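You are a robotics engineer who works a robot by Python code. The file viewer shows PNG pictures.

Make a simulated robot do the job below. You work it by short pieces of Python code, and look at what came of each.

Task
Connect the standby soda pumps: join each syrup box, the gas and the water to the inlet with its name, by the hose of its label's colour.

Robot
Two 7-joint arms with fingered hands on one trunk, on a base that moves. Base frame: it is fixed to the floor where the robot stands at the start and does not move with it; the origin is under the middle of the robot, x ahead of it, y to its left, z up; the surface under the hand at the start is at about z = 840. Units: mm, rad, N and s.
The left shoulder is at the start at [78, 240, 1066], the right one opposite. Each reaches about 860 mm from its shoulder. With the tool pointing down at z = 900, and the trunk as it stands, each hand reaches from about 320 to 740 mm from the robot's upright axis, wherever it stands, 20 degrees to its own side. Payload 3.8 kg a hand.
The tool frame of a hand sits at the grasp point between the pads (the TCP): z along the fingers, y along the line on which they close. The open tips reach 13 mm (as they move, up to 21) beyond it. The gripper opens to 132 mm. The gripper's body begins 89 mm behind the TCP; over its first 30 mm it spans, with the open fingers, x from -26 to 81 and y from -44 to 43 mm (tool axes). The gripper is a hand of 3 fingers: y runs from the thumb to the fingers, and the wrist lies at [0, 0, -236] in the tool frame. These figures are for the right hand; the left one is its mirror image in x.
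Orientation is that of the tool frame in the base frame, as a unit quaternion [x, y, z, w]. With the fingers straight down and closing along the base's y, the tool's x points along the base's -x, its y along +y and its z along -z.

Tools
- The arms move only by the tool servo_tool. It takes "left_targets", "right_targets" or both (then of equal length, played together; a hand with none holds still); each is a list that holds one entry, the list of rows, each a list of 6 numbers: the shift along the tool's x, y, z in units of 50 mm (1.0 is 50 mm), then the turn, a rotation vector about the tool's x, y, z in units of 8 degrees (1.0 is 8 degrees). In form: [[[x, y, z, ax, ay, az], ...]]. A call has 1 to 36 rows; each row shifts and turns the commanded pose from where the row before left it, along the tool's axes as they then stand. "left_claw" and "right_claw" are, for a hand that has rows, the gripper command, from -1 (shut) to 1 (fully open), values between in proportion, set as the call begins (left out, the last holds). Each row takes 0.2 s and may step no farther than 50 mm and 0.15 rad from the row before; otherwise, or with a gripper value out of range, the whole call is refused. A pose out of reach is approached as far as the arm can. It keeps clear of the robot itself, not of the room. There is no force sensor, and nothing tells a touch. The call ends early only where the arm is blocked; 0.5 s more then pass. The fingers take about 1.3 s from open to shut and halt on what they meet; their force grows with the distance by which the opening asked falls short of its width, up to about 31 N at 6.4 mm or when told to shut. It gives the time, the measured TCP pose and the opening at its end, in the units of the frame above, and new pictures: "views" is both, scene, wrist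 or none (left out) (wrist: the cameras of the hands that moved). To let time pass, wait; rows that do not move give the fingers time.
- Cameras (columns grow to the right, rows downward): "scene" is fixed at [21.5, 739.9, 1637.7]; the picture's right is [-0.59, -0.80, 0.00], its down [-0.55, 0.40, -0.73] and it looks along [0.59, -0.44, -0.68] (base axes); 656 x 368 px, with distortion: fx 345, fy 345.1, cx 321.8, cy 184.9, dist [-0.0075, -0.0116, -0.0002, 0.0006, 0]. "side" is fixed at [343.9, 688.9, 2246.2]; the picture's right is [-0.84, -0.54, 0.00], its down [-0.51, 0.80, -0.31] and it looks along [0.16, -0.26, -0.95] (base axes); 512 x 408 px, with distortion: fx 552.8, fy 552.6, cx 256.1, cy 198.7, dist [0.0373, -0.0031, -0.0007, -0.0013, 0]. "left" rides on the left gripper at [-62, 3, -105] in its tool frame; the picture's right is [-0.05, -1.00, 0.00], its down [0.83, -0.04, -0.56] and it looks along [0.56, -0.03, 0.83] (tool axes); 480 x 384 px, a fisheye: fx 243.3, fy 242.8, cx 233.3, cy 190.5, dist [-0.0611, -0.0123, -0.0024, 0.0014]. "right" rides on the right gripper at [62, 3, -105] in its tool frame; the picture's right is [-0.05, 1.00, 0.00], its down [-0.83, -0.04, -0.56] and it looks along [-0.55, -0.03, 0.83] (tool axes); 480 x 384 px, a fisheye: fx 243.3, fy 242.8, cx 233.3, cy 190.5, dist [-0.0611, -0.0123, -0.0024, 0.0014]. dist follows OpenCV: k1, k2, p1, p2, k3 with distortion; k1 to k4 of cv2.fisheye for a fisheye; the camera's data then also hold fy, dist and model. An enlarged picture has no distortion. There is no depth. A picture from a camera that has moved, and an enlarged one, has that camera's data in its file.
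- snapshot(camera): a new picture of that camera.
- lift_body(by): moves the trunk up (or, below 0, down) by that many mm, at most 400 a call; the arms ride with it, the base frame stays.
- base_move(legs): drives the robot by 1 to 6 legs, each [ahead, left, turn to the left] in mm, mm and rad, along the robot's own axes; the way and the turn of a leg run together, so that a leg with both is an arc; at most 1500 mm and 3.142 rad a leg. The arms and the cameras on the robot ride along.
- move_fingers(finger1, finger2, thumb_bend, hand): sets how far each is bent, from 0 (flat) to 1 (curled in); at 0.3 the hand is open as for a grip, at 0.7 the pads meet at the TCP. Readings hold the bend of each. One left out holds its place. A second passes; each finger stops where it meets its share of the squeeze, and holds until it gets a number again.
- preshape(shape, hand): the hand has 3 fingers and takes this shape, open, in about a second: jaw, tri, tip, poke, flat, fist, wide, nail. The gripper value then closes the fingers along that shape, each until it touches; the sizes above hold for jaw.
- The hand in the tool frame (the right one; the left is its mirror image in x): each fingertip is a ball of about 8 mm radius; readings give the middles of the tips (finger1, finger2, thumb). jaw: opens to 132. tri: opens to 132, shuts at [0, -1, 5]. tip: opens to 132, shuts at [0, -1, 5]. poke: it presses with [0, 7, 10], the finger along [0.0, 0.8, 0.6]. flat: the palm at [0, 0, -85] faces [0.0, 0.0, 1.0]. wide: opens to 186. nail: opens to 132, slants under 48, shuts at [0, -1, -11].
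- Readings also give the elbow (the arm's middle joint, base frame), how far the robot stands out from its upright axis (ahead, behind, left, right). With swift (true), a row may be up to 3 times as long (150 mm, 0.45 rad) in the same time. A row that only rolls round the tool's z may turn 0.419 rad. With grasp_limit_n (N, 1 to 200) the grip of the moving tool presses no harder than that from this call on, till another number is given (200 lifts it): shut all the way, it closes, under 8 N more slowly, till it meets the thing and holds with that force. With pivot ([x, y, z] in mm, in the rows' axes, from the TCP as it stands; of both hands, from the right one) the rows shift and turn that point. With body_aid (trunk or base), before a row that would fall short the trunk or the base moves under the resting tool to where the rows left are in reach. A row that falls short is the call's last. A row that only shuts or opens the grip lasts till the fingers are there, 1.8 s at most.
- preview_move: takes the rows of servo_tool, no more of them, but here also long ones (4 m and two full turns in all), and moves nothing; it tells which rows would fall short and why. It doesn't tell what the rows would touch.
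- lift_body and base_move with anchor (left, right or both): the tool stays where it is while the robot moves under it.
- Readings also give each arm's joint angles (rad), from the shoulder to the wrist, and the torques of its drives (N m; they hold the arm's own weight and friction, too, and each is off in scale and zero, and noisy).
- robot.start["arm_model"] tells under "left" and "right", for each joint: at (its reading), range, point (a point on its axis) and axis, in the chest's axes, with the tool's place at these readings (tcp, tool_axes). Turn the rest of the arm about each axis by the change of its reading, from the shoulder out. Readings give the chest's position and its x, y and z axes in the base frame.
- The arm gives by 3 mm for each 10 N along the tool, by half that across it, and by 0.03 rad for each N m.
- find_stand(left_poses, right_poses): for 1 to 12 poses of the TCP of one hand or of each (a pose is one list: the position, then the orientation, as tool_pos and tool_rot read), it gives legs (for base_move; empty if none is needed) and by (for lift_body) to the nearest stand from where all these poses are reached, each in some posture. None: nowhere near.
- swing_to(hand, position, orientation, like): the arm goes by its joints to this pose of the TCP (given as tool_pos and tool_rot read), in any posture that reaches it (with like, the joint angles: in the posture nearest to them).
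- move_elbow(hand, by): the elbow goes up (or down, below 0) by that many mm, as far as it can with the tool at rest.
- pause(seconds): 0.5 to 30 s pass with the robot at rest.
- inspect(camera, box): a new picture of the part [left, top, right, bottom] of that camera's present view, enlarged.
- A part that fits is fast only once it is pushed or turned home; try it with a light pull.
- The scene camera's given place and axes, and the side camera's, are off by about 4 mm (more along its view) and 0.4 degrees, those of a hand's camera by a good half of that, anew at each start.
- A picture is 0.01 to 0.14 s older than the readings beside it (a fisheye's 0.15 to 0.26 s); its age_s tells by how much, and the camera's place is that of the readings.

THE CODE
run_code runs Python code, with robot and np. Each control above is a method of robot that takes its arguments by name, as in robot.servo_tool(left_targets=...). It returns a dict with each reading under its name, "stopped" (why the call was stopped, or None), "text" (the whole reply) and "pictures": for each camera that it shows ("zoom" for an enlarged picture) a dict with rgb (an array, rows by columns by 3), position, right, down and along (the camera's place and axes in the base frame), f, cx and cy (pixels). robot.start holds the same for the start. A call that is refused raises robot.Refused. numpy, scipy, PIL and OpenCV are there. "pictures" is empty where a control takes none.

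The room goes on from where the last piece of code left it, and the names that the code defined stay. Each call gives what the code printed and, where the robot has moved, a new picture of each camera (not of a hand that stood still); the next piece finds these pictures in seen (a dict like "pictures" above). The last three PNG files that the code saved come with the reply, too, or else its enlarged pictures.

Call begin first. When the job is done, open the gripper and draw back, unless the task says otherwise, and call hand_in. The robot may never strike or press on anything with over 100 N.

Request:
begin()

```text
The code runs in /workdir/runs/start0.
clock: 0.0
left_tool_pos: [275.5, 342.2, 1208.7]
left_tool_rot: [0.001, 1.0, 0.0, 0.0]
left_gripper_width: 131.7
left_shape: jaw
left_bend: [0.3, 0.3, 0.3]
left_fingertips: [[-11.7, 74.0, 5.4], [12.4, 73.1, 5.3], [0.0, -74.7, 3.7]]
left_joint angles: [1.004, 2.424, 0.159, 1.761, -0.574, 2.011, -1.012]
left_joint torques: [1.9, 9.37, 2.53, -2.93, 0.01, -0.22, -0.01]
left_elbow: [49.7, 465.7, 1298.9]
right_tool_pos: [437.5, 48.2, 986.2]
right_tool_rot: [0.0, 1.0, 0.0, 0.0]
right_gripper_width: 132.0
right_shape: jaw
right_bend: [0.3, 0.3, 0.3]
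right_fingertips: [[12.2, 74.2, 4.9], [-12.3, 74.0, 5.2], [-0.1, -75.3, 3.5]]
right_joint angles: [2.068, 0.524, -0.946, 1.623, 1.665, -1.932, 0.009]
right_joint torques: [12.88, 1.59, 6.65, -1.79, 0.04, 0.14, -0.11]
right_elbow: [405.5, -230.1, 1114.0]
trunk travel left (down, up): [-375.0, 107.0]
robot x, y, heading: [-3.5, -0.6, -0.001]
stands out: [491.0, 280.0, 544.0, 310.0]
chest position: [41.0, 0.0, 1074.6]
chest axes: [[0.8929, 0.0, -0.4503], [0.0, 1.0, 0.0], [0.4503, 0.0, 0.8929]]
at 0 s; pictures: scene, right, left, side
```

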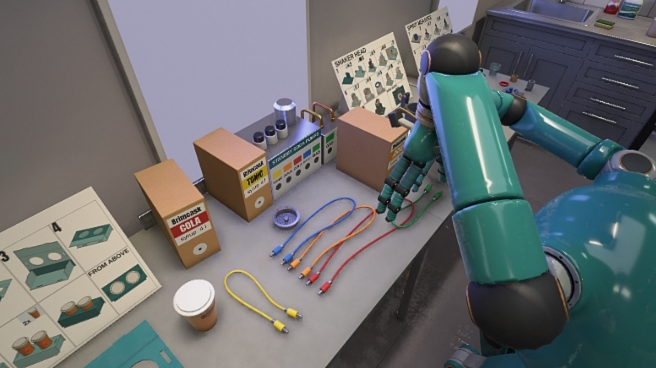

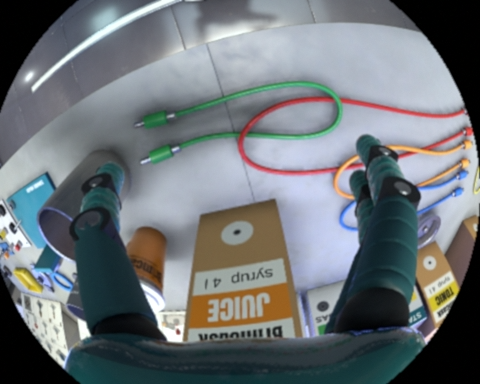

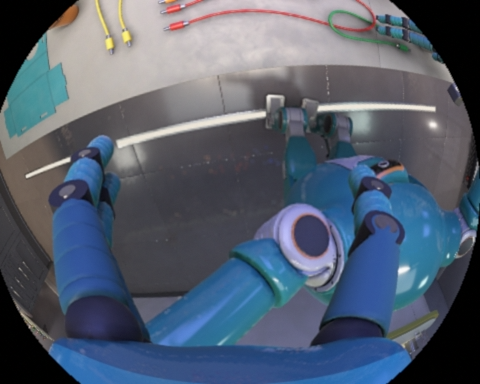

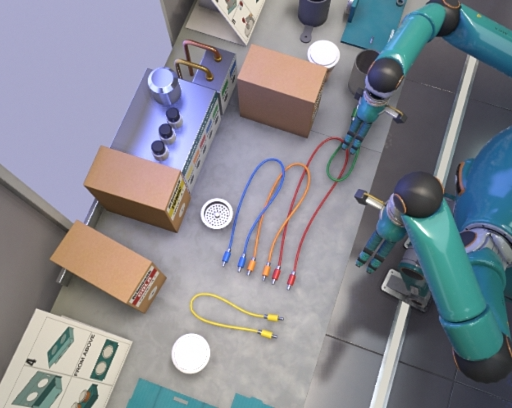

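```python
print(robot.start.keys())
for k,v in robot.start['pictures'].items():
    print(k, {a:(b if a!='rgb' else b.shape) for a,b in v.items()})
print(robot.start['arm_model'])
r=robot.inspect(camera='scene', box=[240,90,360,200])
print(r['text'])
r=robot.inspect(camera='scene', box=[130,120,290,280])
r=robot.inspect(camera='side', box=[130,20,330,180])
```

```text
dict_keys(['stopped', 'text', 'clock', 'left_tool_pos', 'left_tool_rot', 'left_gripper_width', 'left_shape', 'left_bend', 'left_fingertips', 'left_joint angles', 'left_joint torques', 'left_elbow', 'right_tool_pos', 'right_tool_rot', 'right_gripper_width', 'right_shape', 'right_bend', 'right_fingertips', 'right_joint angles', 'right_joint torques', 'right_elbow', 'trunk travel left (down, up)', 'robot x, y, heading', 'stands out', 'chest position', 'chest axes', 'pictures', 'arm_model'])
scene {'position': array([  21.5,  739.9, 1637.7]), 'right': array([-0.594 , -0.8045,  0.    ]), 'down': array([-0.547 ,  0.4038, -0.7333]), 'along': array([ 0.5899, -0.4355, -0.6799]), 'f': 345.0, 'cx': 321.8, 'cy': 184.9, 'fy': 345.1, 'dist': array([-0.0075, -0.0116, -0.0002,  0.0006,  0.    ]), 'model': 'radial', 'age_s': 0.085, 'rgb': (368, 656, 3)}
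right {'position': array([ 374.5,   49.7, 1092.1]), 'right': array([ 5.360e-02,  9.985e-01, -5.000e-04]), 'down': array([ 0.8305, -0.0443,  0.5553]), 'along': array([ 0.5544, -0.0302, -0.8316]), 'f': 243.3, 'cx': 233.3, 'cy': 190.5, 'fy': 242.8, 'dist': array([-0.0611, -0.0123, -0.0024,  0.0014]), 'model': 'fisheye', 'age_s': 0.227, 'rgb': (384, 480, 3)}
left {'position': array([ 338.8,  344.7, 1314.6]), 'right': array([ 0.0523, -0.9986, -0.0012]), 'down': array([-0.8312, -0.0442,  0.5541]), 'along': array([-0.5534, -0.028 , -0.8324]), 'f': 243.3, 'cx': 233.3, 'cy': 190.5, 'fy': 242.8, 'dist': array([-0.0611, -0.0123, -0.0024,  0.0014]), 'model': 'fisheye', 'age_s': 0.193, 'rgb': (384, 480, 3)}
side {'position': array([ 343.9,  688.9, 2246.2]), 'right': array([-0.8439, -0.5365,  0.    ]), 'down': array([-0.5109,  0.8036, -0.3053]), 'along': array([ 0.1638, -0.2577, -0.9523]), 'f': 552.8, 'cx': 256.1, 'cy': 198.7, 'fy': 552.6, 'dist': array([ 0.0373, -0.0031, -0.0007, -0.0013,  0.    ]), 'model': 'radial', 'age_s': 0.102, 'rgb': (408, 512, 3)}
{'left': {'at': [1.00356, 2.42479, 0.15882, 1.76156, -0.57439, 2.00992, -1.01281], 'range': [[-1.15192, 2.96706], [-0.40143, 2.56563], [-2.56563, 2.56563], [0.03491, 2.51327], [-2.86234, 2.86234], [-2.00713, 2.00713], [-3.00197, 3.00197]], 'point': [[20.0, 173.9, 0.0], [37.2, 240.1, 9.0], [-5.7, 310.6, 59.4], [-93.5, 464.9, 202.0], [-57.1, 438.5, 290.9], [42.9, 341.6, 437.9], [67.7, 341.6, 388.8]], 'axis': [[0.0, -0.9553, -0.2955], [0.5373, -0.2492, 0.8057], [0.4437, -0.7289, -0.5214], [0.7932, 0.5902, -0.1501], [-0.4937, 0.4788, -0.726], [0.4722, 0.8486, 0.2386], [-0.4511, 0.0001, 0.8925]], 'slides': [False, False, False, False, False, False, False], 'tcp': [149.5, 341.6, 226.9], 'tool_axes': [[-0.8925, -0.0006, -0.4511], [-0.0005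, 1.0, -0.0003], [0.4511, -0.0001, -0.8925]]}, 'right': {'at': [2.06839, 0.52308, -0.94614, 1.62403, 1.66539, -1.93173, 0.00925], 'range': [[-1.15192, 2.96706], [-0.40143, 2.56563], [-2.56563, 2.56563], [0.03491, 2.51327], [-2.86234, 2.86234], [-2.00713, 2.00713], [-3.00197, 3.00197]], 'point': [[20.0, -173.9, 0.0], [37.9, -234.0, 28.8], [120.8, -241.1, 78.1], [310.6, -230.2, 203.2], [319.9, -141.8, 248.5], [286.1, 47.5, 311.5], [310.9, 47.5, 262.4]], 'axis': [[0.0, -0.9553, 0.2955], [0.4772, -0.2597, -0.8395], [0.857, -0.0738, 0.51], [-0.5008, -0.3525, 0.7906], [-0.1668, 0.9355, 0.3114], [0.8928, 0.0093, 0.4503], [0.4503, 0.0001, -0.8929]], 'slides': [False, False, False, False, False, False, False], 'tcp': [392.6, 47.5, 100.5], 'tool_axes': [[-0.8929, 0.0, -0.4503], [0.0, 1.0, 0.0001], [0.4503, 0.0001, -0.8929]]}}
3.39 times; it has an f, cx and cy of its own
at 0 s; pictures: 002_zoom.png, 003_zoom.png, 004_zoom.png
```

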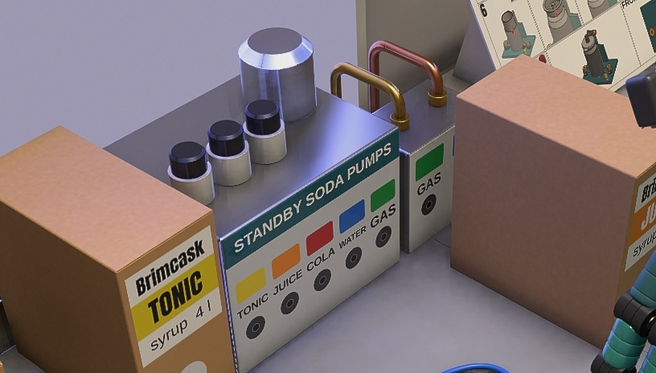

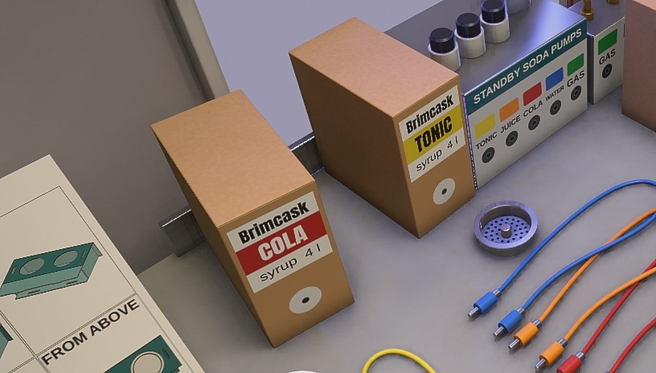

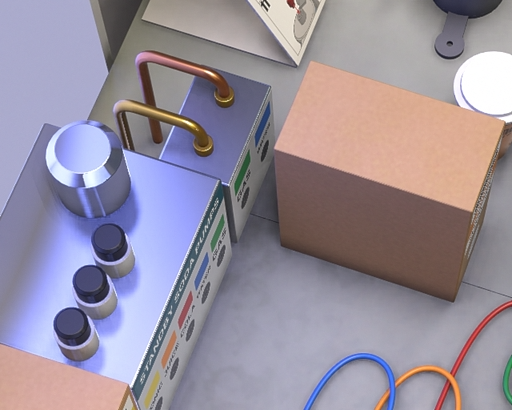

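```python
import cv2, pickle
from PIL import Image
from scipy.spatial.transform import Rotation as Rot
np.set_printoptions(precision=2, suppress=True, linewidth=160)
def ray(p,u,v):
    fx=p['f']; fy=p.get('fy',fx)
    K=np.array([[fx,0,p['cx']],[0,fy,p['cy']],[0,0,1.]])
    pt=np.array([[[u,v]]],float)
    m=p.get('model',None)
    if m=='fisheye':
        x,y=cv2.fisheye.undistortPoints(pt,K,np.array(p['dist'],float).reshape(4,1))[0,0]
    elif m=='radial' and 'dist' in p:
        x,y=cv2.undistortPoints(pt,K,np.array(p['dist'],float))[0,0]
    else:
        x=(u-p['cx'])/fx; y=(v-p['cy'])/fy
    d=x*np.array(p['right'])+y*np.array(p['down'])+np.array(p['along'])
    return np.array(p['position'],float), d/np.linalg.norm(d)
def onz(p,u,v,z):
    o,d=ray(p,u,v); return o+d*(z-o[2])/d[2]
def onplane(p,u,v,P,n):
    o,d=ray(p,u,v); return o+d*np.dot(np.array(P)-o,n)/np.dot(d,n)
def tri(obs):
    A=np.zeros((3,3));b=np.zeros(3);rs=[]
    for p,u,v in obs:
        o,d=ray(p,u,v);M=np.eye(3)-np.outer(d,d);A+=M;b+=M@o;rs.append((o,d))
    X=np.linalg.solve(A,b)
    return X,[round(float(np.linalg.norm(np.cross(X-o,d))),1) for o,d in rs]
def proj(p,X):
    X=np.atleast_2d(np.array(X,float))-np.array(p['position'])
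    c=np.stack([X@np.array(p['right']),X@np.array(p['down']),X@np.array(p['along'])],1)
    fx=p['f']; fy=p.get('fy',fx); m=p.get('model',None)
    if m=='fisheye':
        r=np.hypot(c[:,0],c[:,1]); th=np.arctan2(r,c[:,2]); k=p['dist']
        td=th*(1+k[0]*th**2+k[1]*th**4+k[2]*th**6+k[3]*th**8)
        out=np.stack([p['cx']+fx*td*c[:,0]/np.maximum(r,1e-9),p['cy']+fy*td*c[:,1]/np.maximum(r,1e-9)],1)
    elif m=='radial':
        K=np.array([[fx,0,p['cx']],[0,fy,p['cy']],[0,0,1.]])
        out=cv2.projectPoints(c,np.zeros(3),np.zeros(3),K,np.array(p['dist'],float))[0][:,0]
    else:
        out=np.stack([p['cx']+fx*c[:,0]/c[:,2],p['cy']+fy*c[:,1]/c[:,2]],1)
    return out
Z={}
def zoom(cam,box,name=None):
    r=robot.inspect(camera=cam,box=list(box)); p=r['pictures']['zoom']
    if name: Z[name]=p
    return p
p=zoom('side',[190,125,370,305],'s1'); print({a:(b if a!='rgb' else b.shape) for a,b in p.items()})
p=zoom('scene',[260,170,460,310],'s2')
p=zoom('side',[170,240,310,360],'s3')
```

```text
{'position': array([ 343.9,  688.9, 2246.2]), 'right': array([-0.84, -0.54,  0.  ]), 'down': array([-0.51,  0.8 , -0.31]), 'along': array([ 0.16, -0.26, -0.95]), 'f': 1258.6, 'cx': 201.6, 'cy': 167.6, 'age_s': 0.102, 'rgb': (410, 512, 3)}
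at 0 s; pictures: 005_zoom.png, 006_zoom.png, 007_zoom.png
```

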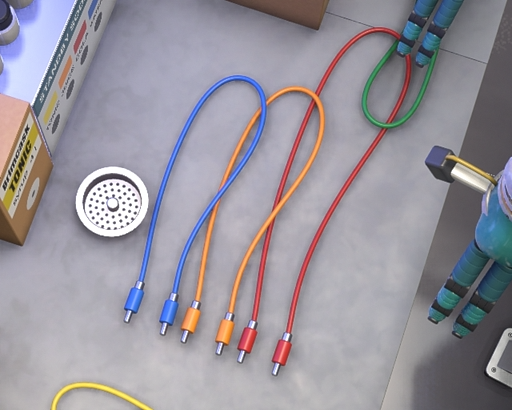

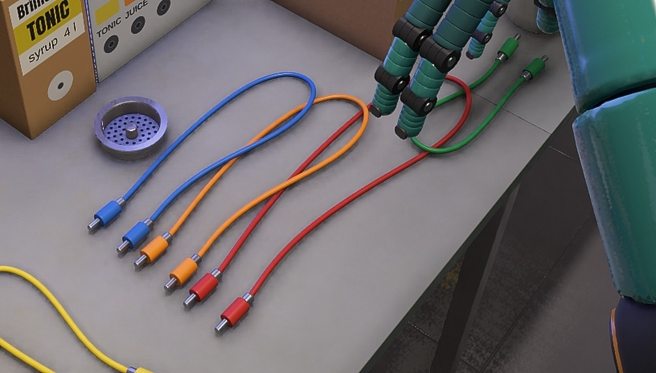

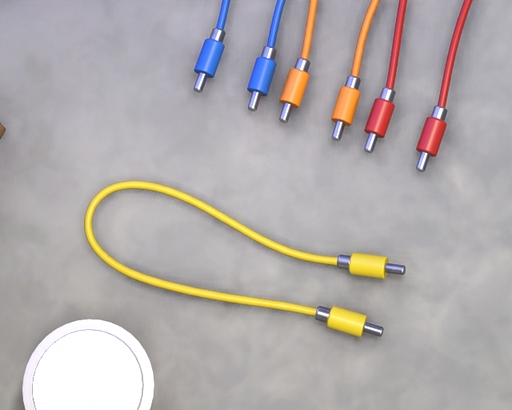

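```python
S=robot.start['pictures']
s1,s2,s3=Z['s1'],Z['s2'],Z['s3']
for n,(a,b) in dict(blue1=((209,55),(107,213)),blue2=((261,75),(135,235)),or1=((294,87),(154,249)),or2=((346,105),(183,272)),red1=((379,116),(203,288)),red2=((432,135),(235,311))).items():
    print(n,tri([(s3,*a),(s2,*b)]))
for n,a in dict(y1tip=(404,269),y1=(368,266),y2tip=(382,331),y2=(347,321),yloop=(88,220),b1tip=(199,90),b2tip=(253,108),o1tip=(284,121),o2tip=(337,138),r1tip=(369,151),r2tip=(421,169)).items():
    print(n,onz(s3,*a,848))
p=zoom('scene',[255,125,345,195],'u1')
p=zoom('side',[160,60,260,200],'u2')
p=zoom('side',[40,130,210,320],'u3')
```

```text
blue1 (array([568.48, 486.68, 841.36]), [5.6, 5.6])
blue2 (array([527.06, 478.13, 841.53]), [5.2, 5.2])
or1 (array([501.18, 472.01, 841.25]), [4.8, 4.8])
or2 (array([461.31, 462.85, 840.45]), [5.2, 5.2])
red1 (array([436.42, 455.96, 836.58]), [5.2, 5.2])
red2 (array([395.39, 447.2 , 840.15]), [5.0, 5.0])
y1tip [359.64 538.16 848.  ]
y1 [382.82 550.36 848.  ]
y2tip [350.07 583.9  848.  ]
y2 [375.01 591.47 848.  ]
yloop [573.05 632.15 848.  ]
b1tip [557.56 508.48 848.  ]
b2tip [516.16 498.21 848.  ]
o1tip [491.43 494.02 848.  ]
o2tip [451.45 483.61 848.  ]
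r1tip [426.35 479.07 848.  ]
r2tip [386.98 469.77 848.  ]
at 0 s; pictures: 008_zoom.png, 009_zoom.png, 010_zoom.png
```

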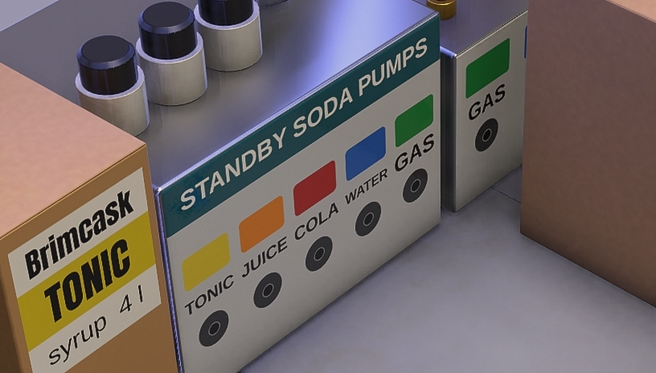

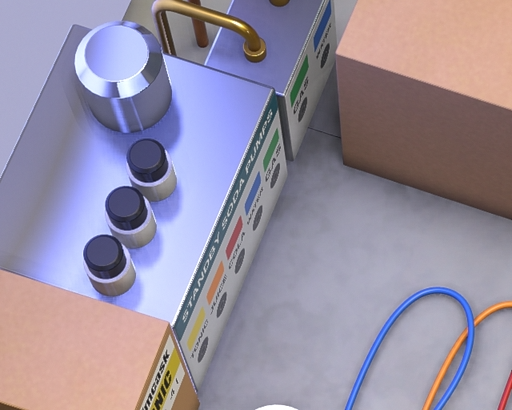

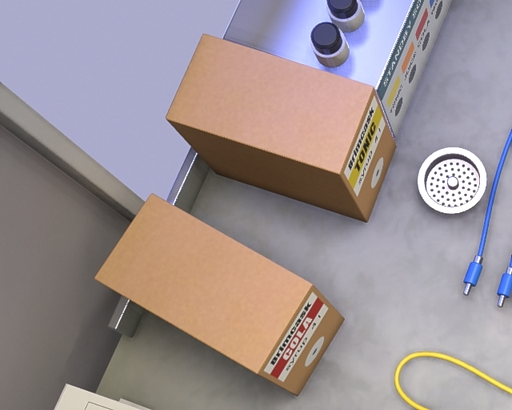

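```python
u1,u2,u3=Z['u1'],Z['u2'],Z['u3']
for n,(a,b) in dict(tonic=((213,327),(203,350)),juice=((267,289),(222,304)),cola=((319,253),(240,261)),water=((368,218),(258,218)),gas=((415,185),(275,176)),sgas=((486,134),(303,109)),utopL=((159,191),(171,326)),utopR=((438,11),(275,91)),ubotR=((441,222),(286,189)),jbot=((520,234),(344,165))).items():
    print(n,tri([(u1,*a),(u2,*b)]))
def topview(p,x0,x1,y0,y1,z,s=1.0):
    xs=np.arange(x1,x0,-1/s); ys=np.arange(y1,y0,-1/s)
    Y,X=np.meshgrid(ys,xs)
    uv=proj(p,np.stack([X.ravel(),Y.ravel(),np.full(X.size,z)],1)).reshape(X.shape+(2,)).astype(np.float32)
    im=cv2.remap(p['rgb'],uv[...,0],uv[...,1],cv2.INTER_CUBIC)
    im=np.ascontiguousarray(im)
    for x in range(int(np.ceil(x0/100))*100,x1,100):
        cv2.line(im,(0,int((x1-x)*s)),(im.shape[1],int((x1-x)*s)),(255,255,255),1); cv2.putText(im,str(x),(2,int((x1-x)*s)-2),0,0.45,(255,255,0),1)
    for y in range(int(np.ceil(y0/100))*100,y1,100):
        cv2.line(im,(int((y1-y)*s),0),(int((y1-y)*s),im.shape[0]),(255,255,255),1); cv2.putText(im,str(y),(int((y1-y)*s)+2,12),0,0.45,(255,255,0),1)
    return im
Image.fromarray(topview(S['side'],200,1100,-300,900,840,0.9)).save('top.png')
Image.fromarray(topview(S['scene'],200,1100,-300,900,840,0.9)).save('top2.png')
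```

```text
tonic (array([747.81, 370.82, 887.73]), [3.9, 3.9])
juice (array([758.98, 325.33, 886.01]), [4.3, 4.3])
cola (array([768.81, 281.29, 885.49]), [3.7, 3.7])
water (array([778.84, 237.09, 885.4 ]), [3.7, 3.7])
gas (array([789.45, 192.81, 884.36]), [3.3, 3.3])
sgas (array([806.01, 121.29, 883.86]), [3.6, 3.6])
utopL (array([ 747.25,  394.65, 1003.41]), [3.5, 3.5])
utopR (array([ 793.34,  171.32, 1008.21]), [3.0, 3.0])
ubotR (array([782.32, 182.21, 851.1 ]), [1.0, 1.0])
jbot (array([757.15, 128.61, 832.2 ]), [3.6, 3.6])
at 0 s; pictures: top.png, top2.png
```

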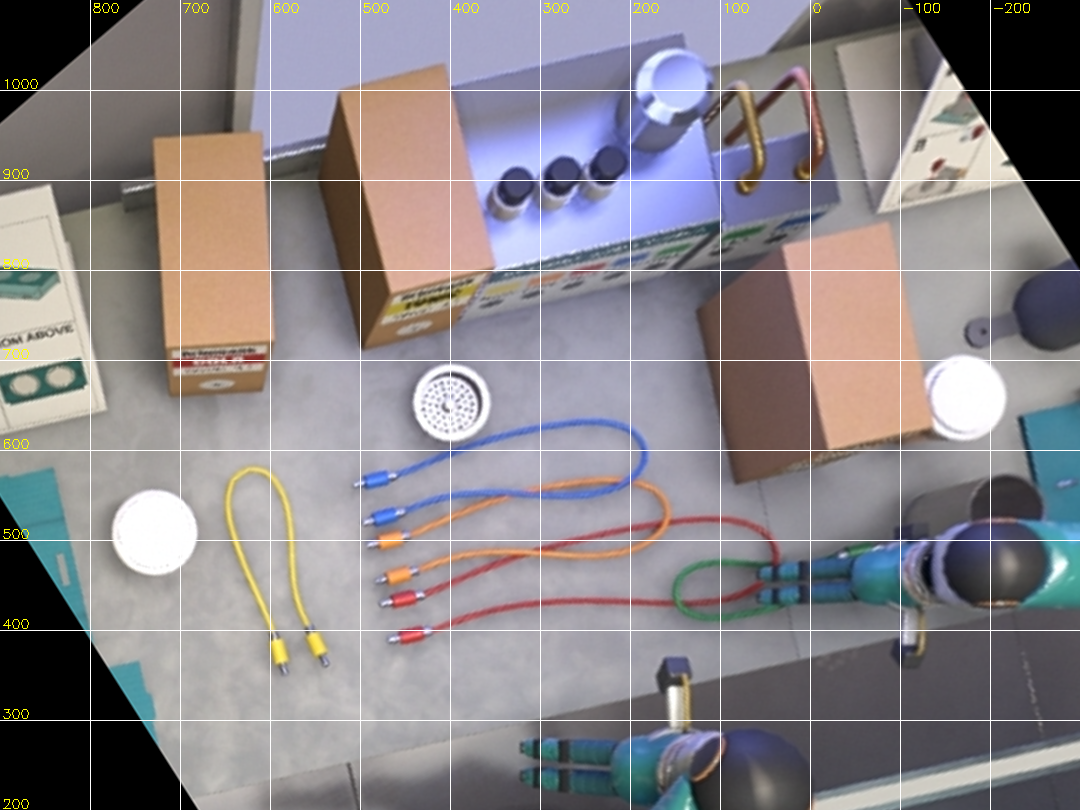

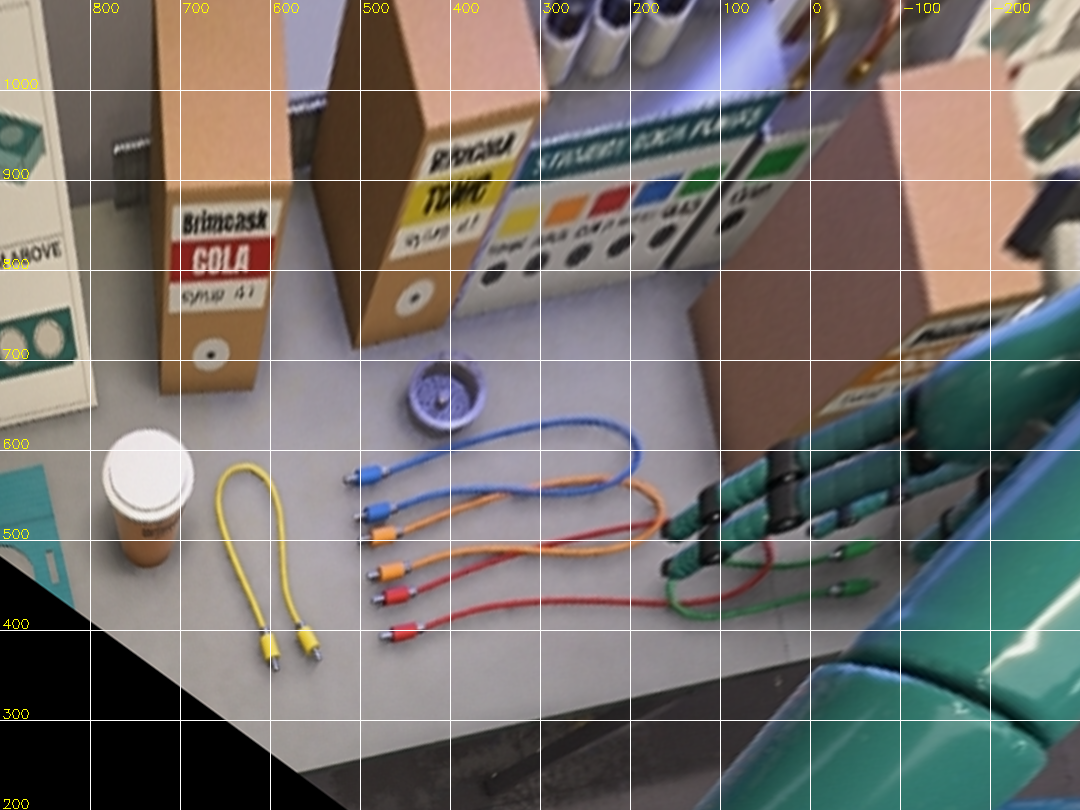

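```python
import time
Z0=[[[0,0,0,0,0,0]]]
for sh in ['tri','tip','nail','jaw']:
    r=robot.preshape(shape=sh,hand='left')
    print(sh,r['left_gripper_width'],r['left_bend'],r['left_fingertips'])
    for c in [-0.4,-0.75]:
        r=robot.servo_tool(left_targets=Z0,left_claw=c)
        print('  ',c,r['left_gripper_width'],r['left_bend'],r['left_fingertips'])
    a=zoom('scene',[360,110,470,235],'h'+sh)
    b=robot.snapshot(camera='left')['pictures']['left']; Z['hl'+sh]=b
ims=[np.hstack([cv2.resize(Z['h'+s]['rgb'],(656,373))[:,130:530] for s in ['tri','tip','nail','jaw']])]
Image.fromarray(ims[0]).save('a.png')
Image.fromarray(np.vstack([np.hstack([Z['hl'+s]['rgb'] for s in ss]) for ss in [['tri','tip'],['nail','jaw']]])).save('b.png')
```

```text
tri 131.7 [0.3, 0.3, 0.3] [[-11.7, 74.0, 5.4], [12.4, 73.1, 5.3], [0.0, -74.7, 3.7]]
   -0.4 37.2 [0.59, 0.59, 0.59] [[-11.2, 26.5, 4.6], [11.7, 26.6, 5.0], [0.0, -26.4, 4.4]]
   -0.75 15.6 [0.66, 0.66, 0.65] [[-12.2, 14.6, 5.5], [11.7, 14.9, 4.9], [0.3, -16.0, 3.8]]
tip 125.1 [0.31, 0.31, 0.32] [[-11.9, 72.9, 5.8], [12.1, 71.7, 5.8], [-0.1, -73.5, 4.8]]
   -0.4 36.1 [0.6, 0.6, 0.59] [[-12.5, 25.4, 5.7], [12.7, 24.6, 5.0], [-0.3, -24.3, 2.7]]
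   -0.75 14.7 [0.66, 0.66, 0.65] [[-11.6, 14.8, 5.1], [12.0, 15.7, 5.2], [-0.4, -16.1, 4.5]]
nail 122.9 [0.31, 0.31, 0.33] [[-12.0, 72.0, 5.8], [11.4, 71.2, 5.9], [-0.6, -73.2, 4.5]]
   -0.4 39.4 [0.62, 0.62, 0.44] [[-11.6, 26.9, -10.6], [12.1, 26.9, -10.6], [-0.1, -30.1, -11.6]]
   -0.75 16.1 [0.71, 0.71, 0.54] [[-12.2, 15.9, -10.8], [11.6, 15.6, -11.2], [-0.1, -17.4, -12.5]]
jaw 130.8 [0.31, 0.31, 0.32] [[-11.9, 72.4, 5.9], [12.5, 73.4, 6.1], [0.5, -73.3, 5.5]]
   -0.4 38.2 [0.6, 0.6, 0.58] [[-12.2, 24.1, 3.8], [11.6, 24.1, 3.8], [0.7, -26.5, 2.8]]
   -0.75 14.3 [0.66, 0.66, 0.66] [[-12.2, 13.8, 4.2], [11.7, 14.3, 4.8], [0.0, -15.6, 4.1]]
at 19 s; pictures: scene, left, side, a.png, b.png
```

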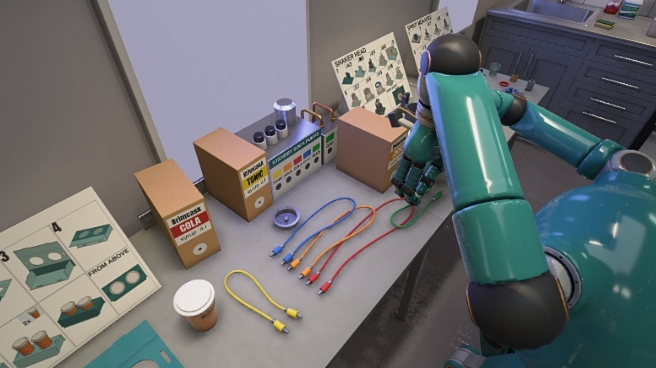

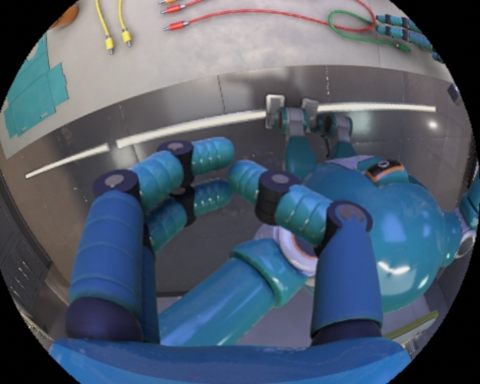

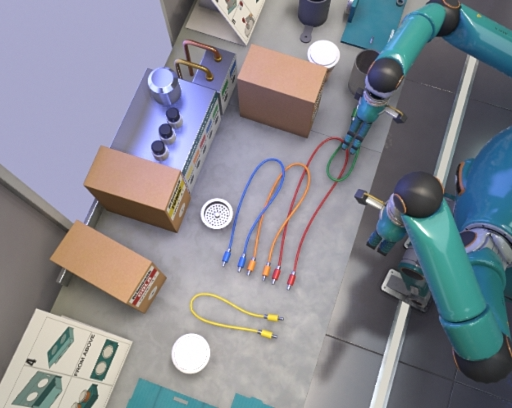

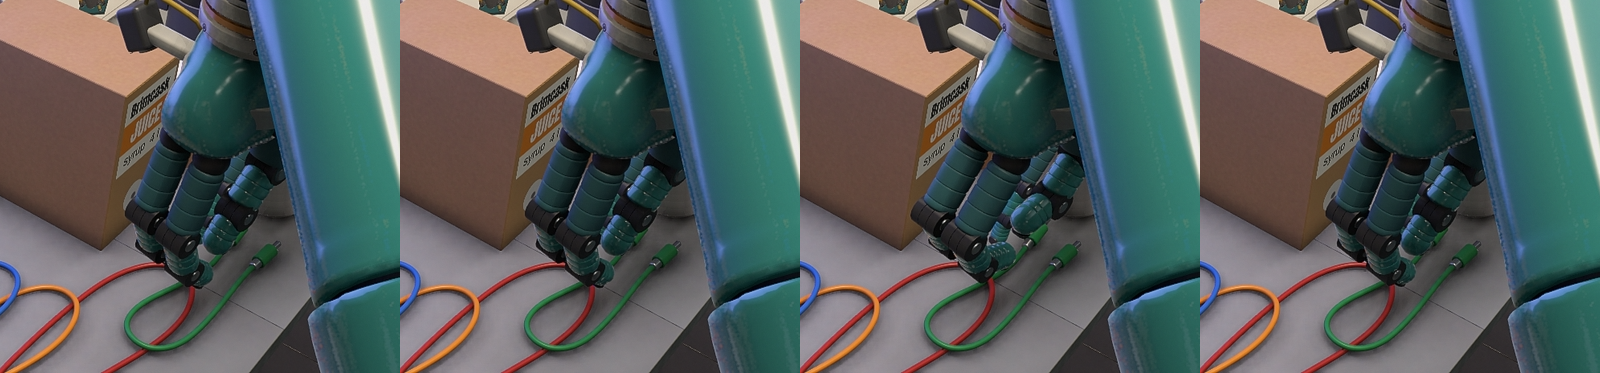

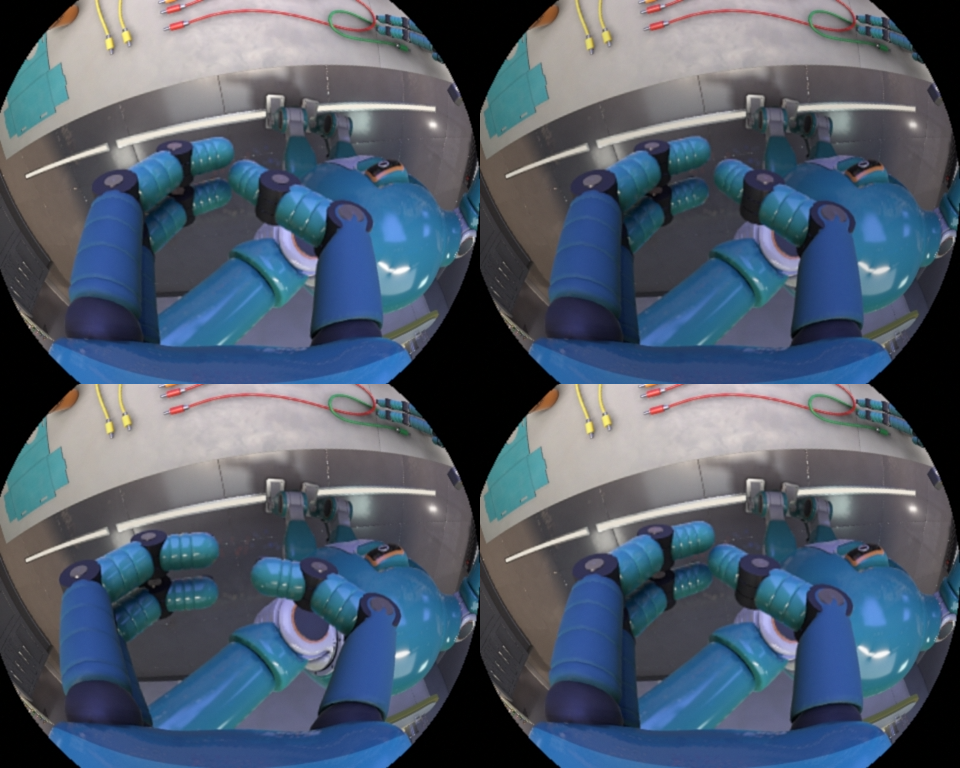

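```python
ST={}
def upd(r):
    for k,v in r.items():
        if k not in('pictures','text'): ST[k]=v
    return r
upd(robot.pause(seconds=0.5))
def pose(h): return np.array(ST[h+'_tool_pos'],float), Rot.from_quat(ST[h+'_tool_rot']).as_matrix()
TH=np.radians(12.9)
UU=np.array([np.cos(TH),np.sin(TH),0]); VV=np.array([-np.sin(TH),np.cos(TH),0]); ZZ=np.array([0,0,1.])
def W(u,v,z): return u*UU+v*VV+z*ZZ
def T(p): p=np.array(p,float); return np.stack([p@UU,p@VV,p@ZZ],-1)
def ori(h,yaw=0,tilt=0,roll=0):
    # yaw (deg) from the table's u axis; tilt: fingers point forward; roll: about forward axis (+ = wrist leans to the right)
    if h=='right': R0=np.array([[-1,0,0],[0,1,0],[0,0,-1.]]).T
    else: R0=np.array([[1,0,0],[0,-1,0],[0,0,-1.]]).T
    return (Rot.from_euler('z',TH+np.radians(yaw))*Rot.from_euler('x',np.radians(roll))*Rot.from_euler('y',-np.radians(tilt))).as_matrix()@R0
def rows_for(P0,R0,way,step=30,astep=0.12):
    rows=[];P,R=P0.copy(),R0.copy()
    for (P1,R1) in way:
        if R1 is None: R1=R
        if P1 is None: P1=P
        rv=Rot.from_matrix(R.T@R1).as_rotvec()
        n=max(1,int(np.ceil(np.linalg.norm(P1-P)/step)),int(np.ceil(np.linalg.norm(rv)/astep)))
        Pa,Ra=P.copy(),R.copy()
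        for i in range(1,n+1):
            Pn=Pa+(P1-Pa)*i/n; Rn=Ra@Rot.from_rotvec(rv*i/n).as_matrix()
            rows.append(list(R.T@(Pn-P)/50)+list(Rot.from_matrix(R.T@Rn).as_rotvec()/np.radians(8)))
            P,R=Pn,Rn
    return [[float(x) for x in r] for r in rows]
def go(h,way,step=30,astep=0.12,claw=None,quiet=False,**kw):
    P0,R0=pose(h); rows=rows_for(P0,R0,way,step,astep)
    for i in range(0,len(rows),36):
        a={h+'_targets':[rows[i:i+36]]}
        if claw is not None: a[h+'_claw']=claw
        r=upd(robot.servo_tool(**a,**kw))
        if r['stopped']: print('STOPPED',r['stopped']); break
    if not quiet: show(h)
    return r
def mv(h,P=None,R=None,**kw): return go(h,[(P,R)],**kw)
def show(h):
    P,R=pose(h); print(h,'uvz',T(P),'zaxis',T(R[:,2]),'w',ST[h+'_gripper_width'],'q',np.array(ST[h+'_joint angles']),'elb',T(ST[h+'_elbow']))
def prev(h,way,step=45,astep=0.14):
    P0,R0=pose(h); rows=rows_for(P0,R0,way,step,astep)
    r=robot.preview_move(**{h+'_targets':[rows[:36]]}); print(len(rows),r['text'][:600]); return r
def claw(h,c,n=1,**kw):
    r=upd(robot.servo_tool(**{h+'_targets':[[[0]*6]*n],h+'_claw':c},**kw)); return r
def quat(R): return [float(x) for x in Rot.from_matrix(R).as_quat()]
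def snap(c): return robot.snapshot(camera=c)['pictures'][c]
def save(im,name): Image.fromarray(np.ascontiguousarray(im)).save(name)
# finger geometry from the left camera
p=Z['hljaw']; P,R=pose('left')
for n,(u,v,x) in dict(fd=(178,146,-22),fm=(115,180,-23),td=(277,180,-10),tm=(349,212,-11)).items():
    X=onplane(p,u,v,P+R[:,0]*x,R[:,0]); print(n,R.T@(X-P))
mv('right',np.array([420,-100,1150.]))
prev('left',[(np.array([400,330,1150.]),ori('left',-12.9))])
print(ST['stands out'])
```

```text
fd [-22.    24.22 -11.12]
fm [-23.    40.48 -42.17]
td [-10.   -19.43 -15.82]
tm [-11.   -45.69 -38.71]
right uvz [ 383.9  -190.31 1151.8 ] zaxis [ 0.  0. -1.] w 132.0 q [ 2.56  1.05 -1.25  1.65  2.19 -1.92 -0.26] elb [ 234.84 -420.54 1274.5 ]
23 left hand would fall short: row 17, 18, 19, 20, 21, 22, 23 (row 17: joint 6, 7 at its end (1 is at the shoulder); short by 5.0 mm and 0.122 rad; another posture of the arm reaches the last pose; with body_aid the robot looks for a place from which the rows are in reach)
left fingertips at the last pose, as now bent (base frame): [[389.0, 314.0, 1147.0], [413.0, 314.0, 1147.0], [401.0, 347.0, 1148.0]]
[463.0, 280.0, 545.0, 426.0]
at 22 s; pictures: scene, right, side
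```

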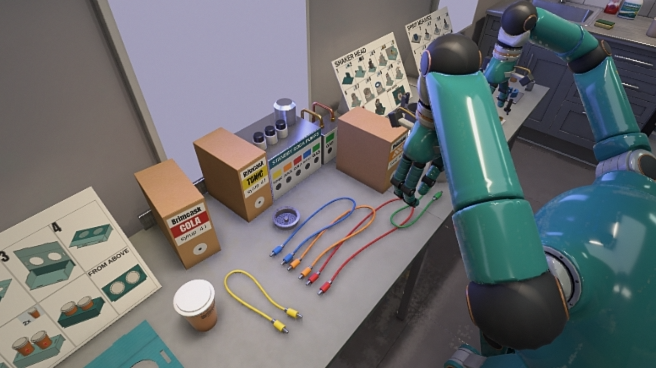

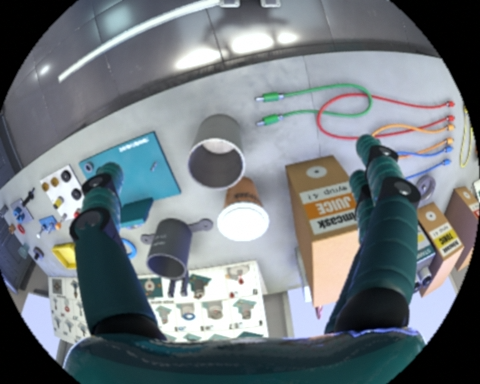

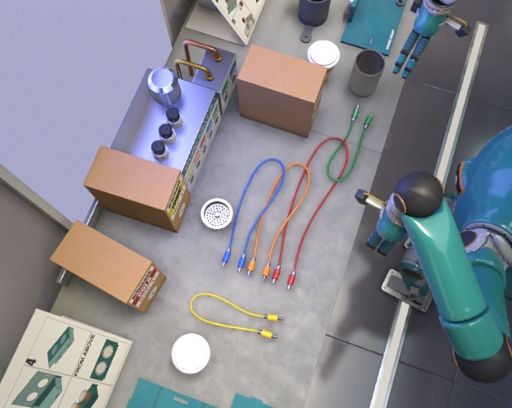

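```python
from scipy.optimize import least_squares
AM=robot.start['arm_model']
def fk(h,q,chest=None,full=False):
    m=AM[h]; Rr=np.eye(3); t=np.zeros(3); pts=[]
    for i in range(7):
        a=np.array(m['axis'][i]); a=a/np.linalg.norm(a); p=np.array(m['point'][i])
        pts.append(Rr@p+t)
        Ri=Rot.from_rotvec(a*(q[i]-m['at'][i])).as_matrix()
        t=Rr@(p-Ri@p)+t; Rr=Rr@Ri
    P=Rr@np.array(m['tcp'])+t; R=Rr@np.array(m['tool_axes']).T
    cp,ca=chest if chest else (np.array(ST['chest position']),np.array(ST['chest axes']).T)
    if full: return cp+ca@P, ca@R, [cp+ca@x for x in pts]
    return cp+ca@P, ca@R
for h in ['left','right']:
    P,R=fk(h,ST[h+'_joint angles']); print(P,pose(h)[0],np.abs(R-pose(h)[1]).max())
def ik(h,P,R,n=30,chest=None,seed=0,q0=None):
    rg=np.array(AM[h]['range']); rs=np.random.RandomState(seed); out=[]
    mid=rg.mean(1); half=(rg[:,1]-rg[:,0])/2
    def f(q):
        p,r=fk(h,q,chest)
        return np.concatenate([(p-P)/10,Rot.from_matrix(r.T@R).as_rotvec()*30,0.15*((q-mid)/half)**3])
    for k in range(n):
        s=least_squares(f,np.clip(q0,rg[:,0]+1e-3,rg[:,1]-1e-3) if q0 is not None else rs.uniform(rg[:,0],rg[:,1]),bounds=(rg[:,0],rg[:,1]),max_nfev=60)
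        e=np.linalg.norm(s.fun[:6])
        if e<0.15 and not any(np.abs(s.x-o[1]).max()<0.3 for o in out):
            out.append((float(np.min(np.minimum(s.x-rg[:,0],rg[:,1]-s.x))),s.x,fk(h,s.x,chest,True)[2][3]))
        if q0 is not None: break
    return sorted(out,key=lambda o:-o[0])
t=time.time()
for h,P,R in [('left',np.array([450,330,1050.]),ori('left',-12.9)),('left',np.array([550,300,890.]),ori('left',-12.9,15)),('left',np.array([500,300,850.]),ori('left',77,15)),('right',np.array([550,-200,890.]),ori('right',-12.9,15))]:
    print(h,P)
    for o in ik(h,P,R,12): print('  ',round(o[0],2),o[1],o[2])
print(time.time()-t)
```

```text
[ 276.76  341.59 1210.15] [ 275.6  342.  1208.6] 0.004463435978014314
[ 418.21 -100.55 1151.84] [ 416.7  -99.8 1151.8] 0.0011578683611667604
left [ 450.  330. 1050.]
   0.3 [-0.15  2.27  0.92  1.68  2.16 -1.65 -0.97] [ 191.68  475.65 1247.21]
   0.25 [-0.01  2.32  0.72  1.68 -0.92  1.59  2.12] [ 184.81  466.46 1263.44]
   0.23 [ 2.68 -0.07  1.84  1.83 -2.07 -1.68 -2.77] [ 319.6    64.66 1241.03]
   0.19 [ 2.33  1.64 -1.4   1.83 -1.15  1.82  2.32] [ 222.6   504.43 1200.8 ]
   0.17 [ 2.28  1.64 -1.35  1.83  1.98 -1.83 -0.82] [ 224.27  504.95 1197.43]
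left [550. 300. 890.]
   0.61 [ 1.84  1.5  -1.29  1.9   1.53 -1.33 -0.71] [ 266.43  499.41 1134.04]
   0.58 [ 1.69  1.48 -1.1   1.9  -1.65  1.4   2.43] [ 267.96  501.68 1114.4 ]
   0.46 [ 1.45  1.39 -0.76  1.89  1.41 -1.55 -0.74] [ 272.5   501.21 1071.26]
   0.24 [ 2.51 -0.16  2.15  1.9   1.61  1.27  0.37] [ 338.84   46.8  1171.82]
   0.16 [-0.58  2.4   0.92  1.74 -1.31  0.99  2.32] [ 250.85  452.85 1215.65]
   0.13 [ 2.23 -0.27  1.79  1.9   1.78  1.56  0.41] [ 346.29   38.72 1088.91]
   0.11 [ 2.13 -0.29  1.66  1.91 -1.31 -1.65 -2.71] [ 347.82   42.09 1062.83]
left [500. 300. 850.]
   0.47 [ 2.03  1.34 -1.61  1.89  1.57 -1.54  0.98] [ 310.72  459.94 1147.37]
   0.44 [ 1.99  1.34 -1.55  1.89 -1.58  1.56 -2.16] [ 310.64  461.86 1140.55]
   0.06 [ 2.43 -0.35  2.15  1.88  1.34  1.18  2.18] [ 316.5     7.56 1126.7 ]
   0.01 [-0.75  2.56  1.06  1.71 -1.36  1.32 -2.27] [ 291.96  418.59 1196.23]
   0.0 [ 1.7  -0.4   1.16  1.88  1.75  1.84  2.17] [313.8   43.48 949.26]
   0.0 [ 1.7  -0.4   1.16  1.88 -1.39 -1.84 -0.98] [313.77  43.51 949.17]
right [ 550. -200.  890.]
   0.53 [ 1.83  1.25 -1.18  1.92  1.44 -1.47 -0.47] [ 326.81 -451.26 1108.67]
   0.32 [ 1.95  1.27 -1.35  1.92 -1.66  1.39  2.69] [ 324.33 -449.35 1133.68]
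   0.01 [ 2.63 -0.39  2.27  1.91  1.6   1.23  0.61] [ 283.88   12.24 1167.31]
7.546837329864502
at 22 s; pictures: none, as the robot has not moved
```

```python
R=ori('left',-12.9,15); P=np.array([420,350,1180.])
o=ik('left',P,R,q0=np.array([2.28,1.64,-1.35,1.83,1.98,-1.83,-0.82])); print(o)
try:
    r=upd(robot.swing_to(hand='left',position=list(P),orientation=quat(R),like=[float(x) for x in o[0][1]])); print(r['text'])
except robot.Refused as e: print(e)
```

```text
[(1.9984014443252818e-14, array([ 2.57,  1.71, -1.25,  1.79,  1.98, -2.01, -0.82]), array([ 188.76,  510.21, 1221.54]))]
clock: 28.6
left_tool_pos: [418.6, 350.3, 1179.1]
left_tool_rot: [0.991, -0.001, 0.131, 0.0]
left_gripper_width: 15.7
left_shape: jaw
left_bend: [0.65, 0.65, 0.65]
left_fingertips: [[-11.7, 15.8, 4.9], [11.6, 15.8, 5.2], [0.1, -17.1, 4.5]]
left_joint angles: [2.536, 1.707, -1.211, 1.794, 1.972, -2.012, -0.822]
left_joint torques: [7.02, -3.75, 3.29, -2.0, -0.11, -0.15, 0.02]
left_elbow: [190.8, 512.7, 1222.2]
right_tool_pos: [416.6, -99.5, 1151.8]
right_tool_rot: [0.0, 1.0, 0.0, 0.0]
right_gripper_width: 132.0
right_shape: jaw
right_bend: [0.3, 0.3, 0.3]
right_fingertips: [[12.2, 74.2, 4.9], [-12.3, 74.0, 5.2], [-0.1, -75.3, 3.5]]
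right_joint angles: [2.573, 1.058, -1.283, 1.653, 2.201, -1.901, -0.274]
right_joint torques: [9.68, -0.76, 5.66, -4.46, 0.01, 0.1, -0.12]
right_elbow: [322.5, -360.6, 1272.0]
trunk travel left (down, up): [-375.0, 107.0]
robot x, y, heading: [-3.5, -0.6, -0.001]
stands out: [463.0, 280.0, 578.0, 425.0]
chest position: [41.1, 0.4, 1077.2]
chest axes: [[0.8941, 0.0, -0.4479], [0.0, 1.0, 0.0], [0.4479, 0.0, 0.8941]]
at 29 s; pictures: scene, left, side
```

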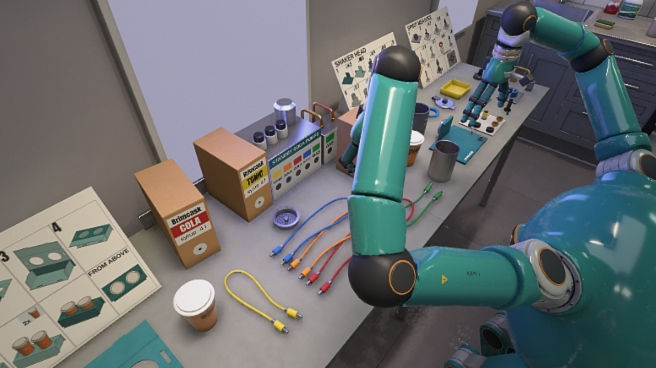

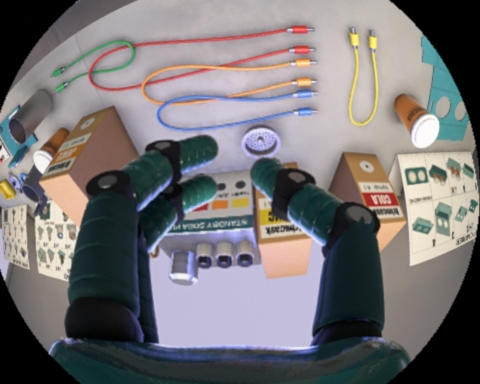

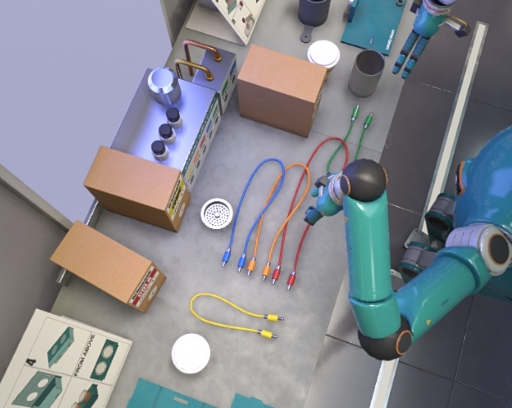

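```python
r=upd(robot.base_move(legs=[[0,0,float(TH)],[110,60,0]])); print(r['stopped'],ST['robot x, y, heading'],T([*ST['robot x, y, heading'][:2],0]),ST['stands out'])
show('left');show('right')
claw('left',1,5)
```

```text
None [94.3, 82.5, 0.222] [110.34  59.37   0.  ] [464.0, 280.0, 578.0, 425.0]
left uvz [ 531.68  411.49 1180.1 ] zaxis [ 0.26  0.   -0.97] w 15.7 q [ 2.54  1.71 -1.21  1.79  1.97 -2.01 -0.82] elb [ 298.07  569.53 1220.7 ]
right uvz [ 528.63  -39.   1151.6 ] zaxis [ 0.  0. -1.] w 132.0 q [ 2.57  1.06 -1.28  1.65  2.2  -1.9  -0.27] elb [ 429.52 -298.42 1274.8 ]
at 33 s; pictures: scene, right, left, side
```

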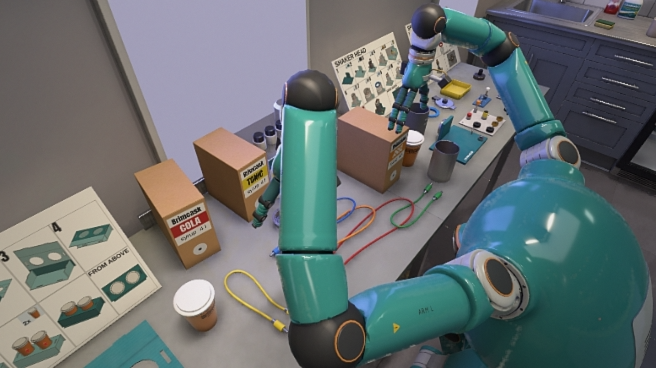

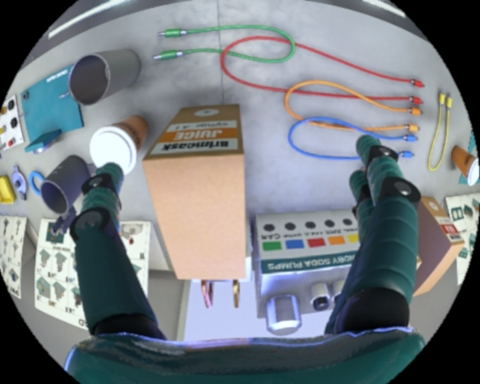

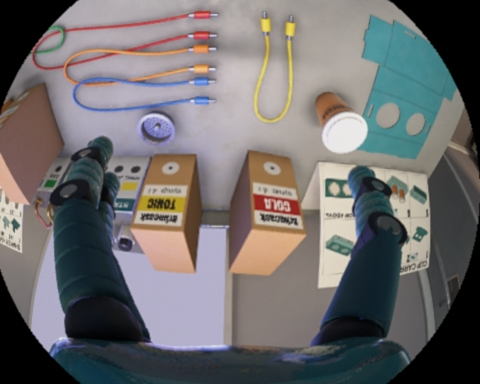

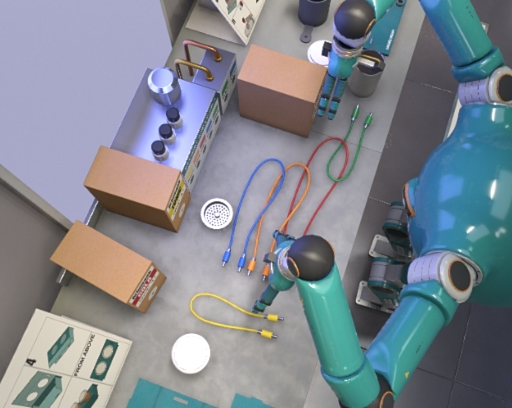

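```python
mv('left',W(640,220,1020),ori('left',0,25))
def zat(cam,X,half=40,name=None):
    p=snap(cam); u,v=proj(p,X)[0]; H,Wd=p['rgb'].shape[:2]
    hw=half; hh=half*H/Wd
    box=[int(round(u-hw)),int(round(v-hh)),int(round(u+hw)),int(round(v+hh))]
    if box[0]<0: box[2]-=box[0]; box[0]=0
    if box[1]<0: box[3]-=box[1]; box[1]=0
    if box[2]>Wd: box[0]-=box[2]-Wd; box[2]=Wd
    if box[3]>H: box[1]-=box[3]-H; box[3]=H
    return zoom(cam,box,name)
p=zat('left',W(812,170,886),50,'a'); print({a:(b if a!='rgb' else b.shape) for a,b in p.items()})
p=zat('left',W(806,275,886),40,'b')
p=zat('left',W(625,345,849),45,'c')
```

```text
left uvz [ 639.6   219.75 1020.4 ] zaxis [ 0.42  0.   -0.91] w 130.4 q [ 2.29  1.28 -1.37  2.02  1.58 -1.49 -0.3 ] elb [ 422.9   490.16 1205.2 ]
{'position': array([ 476.3,  332.1, 1088.6]), 'right': array([-0.27,  0.96, -0.02]), 'down': array([0.5 , 0.16, 0.85]), 'along': array([ 0.82,  0.22, -0.52]), 'f': 1077.7, 'cx': 431.0, 'cy': 354.8, 'age_s': 0.198, 'rgb': (480, 480, 3)}
at 36 s; pictures: scene, left, side, 043_zoom.png, 045_zoom.png, 047_zoom.png
```

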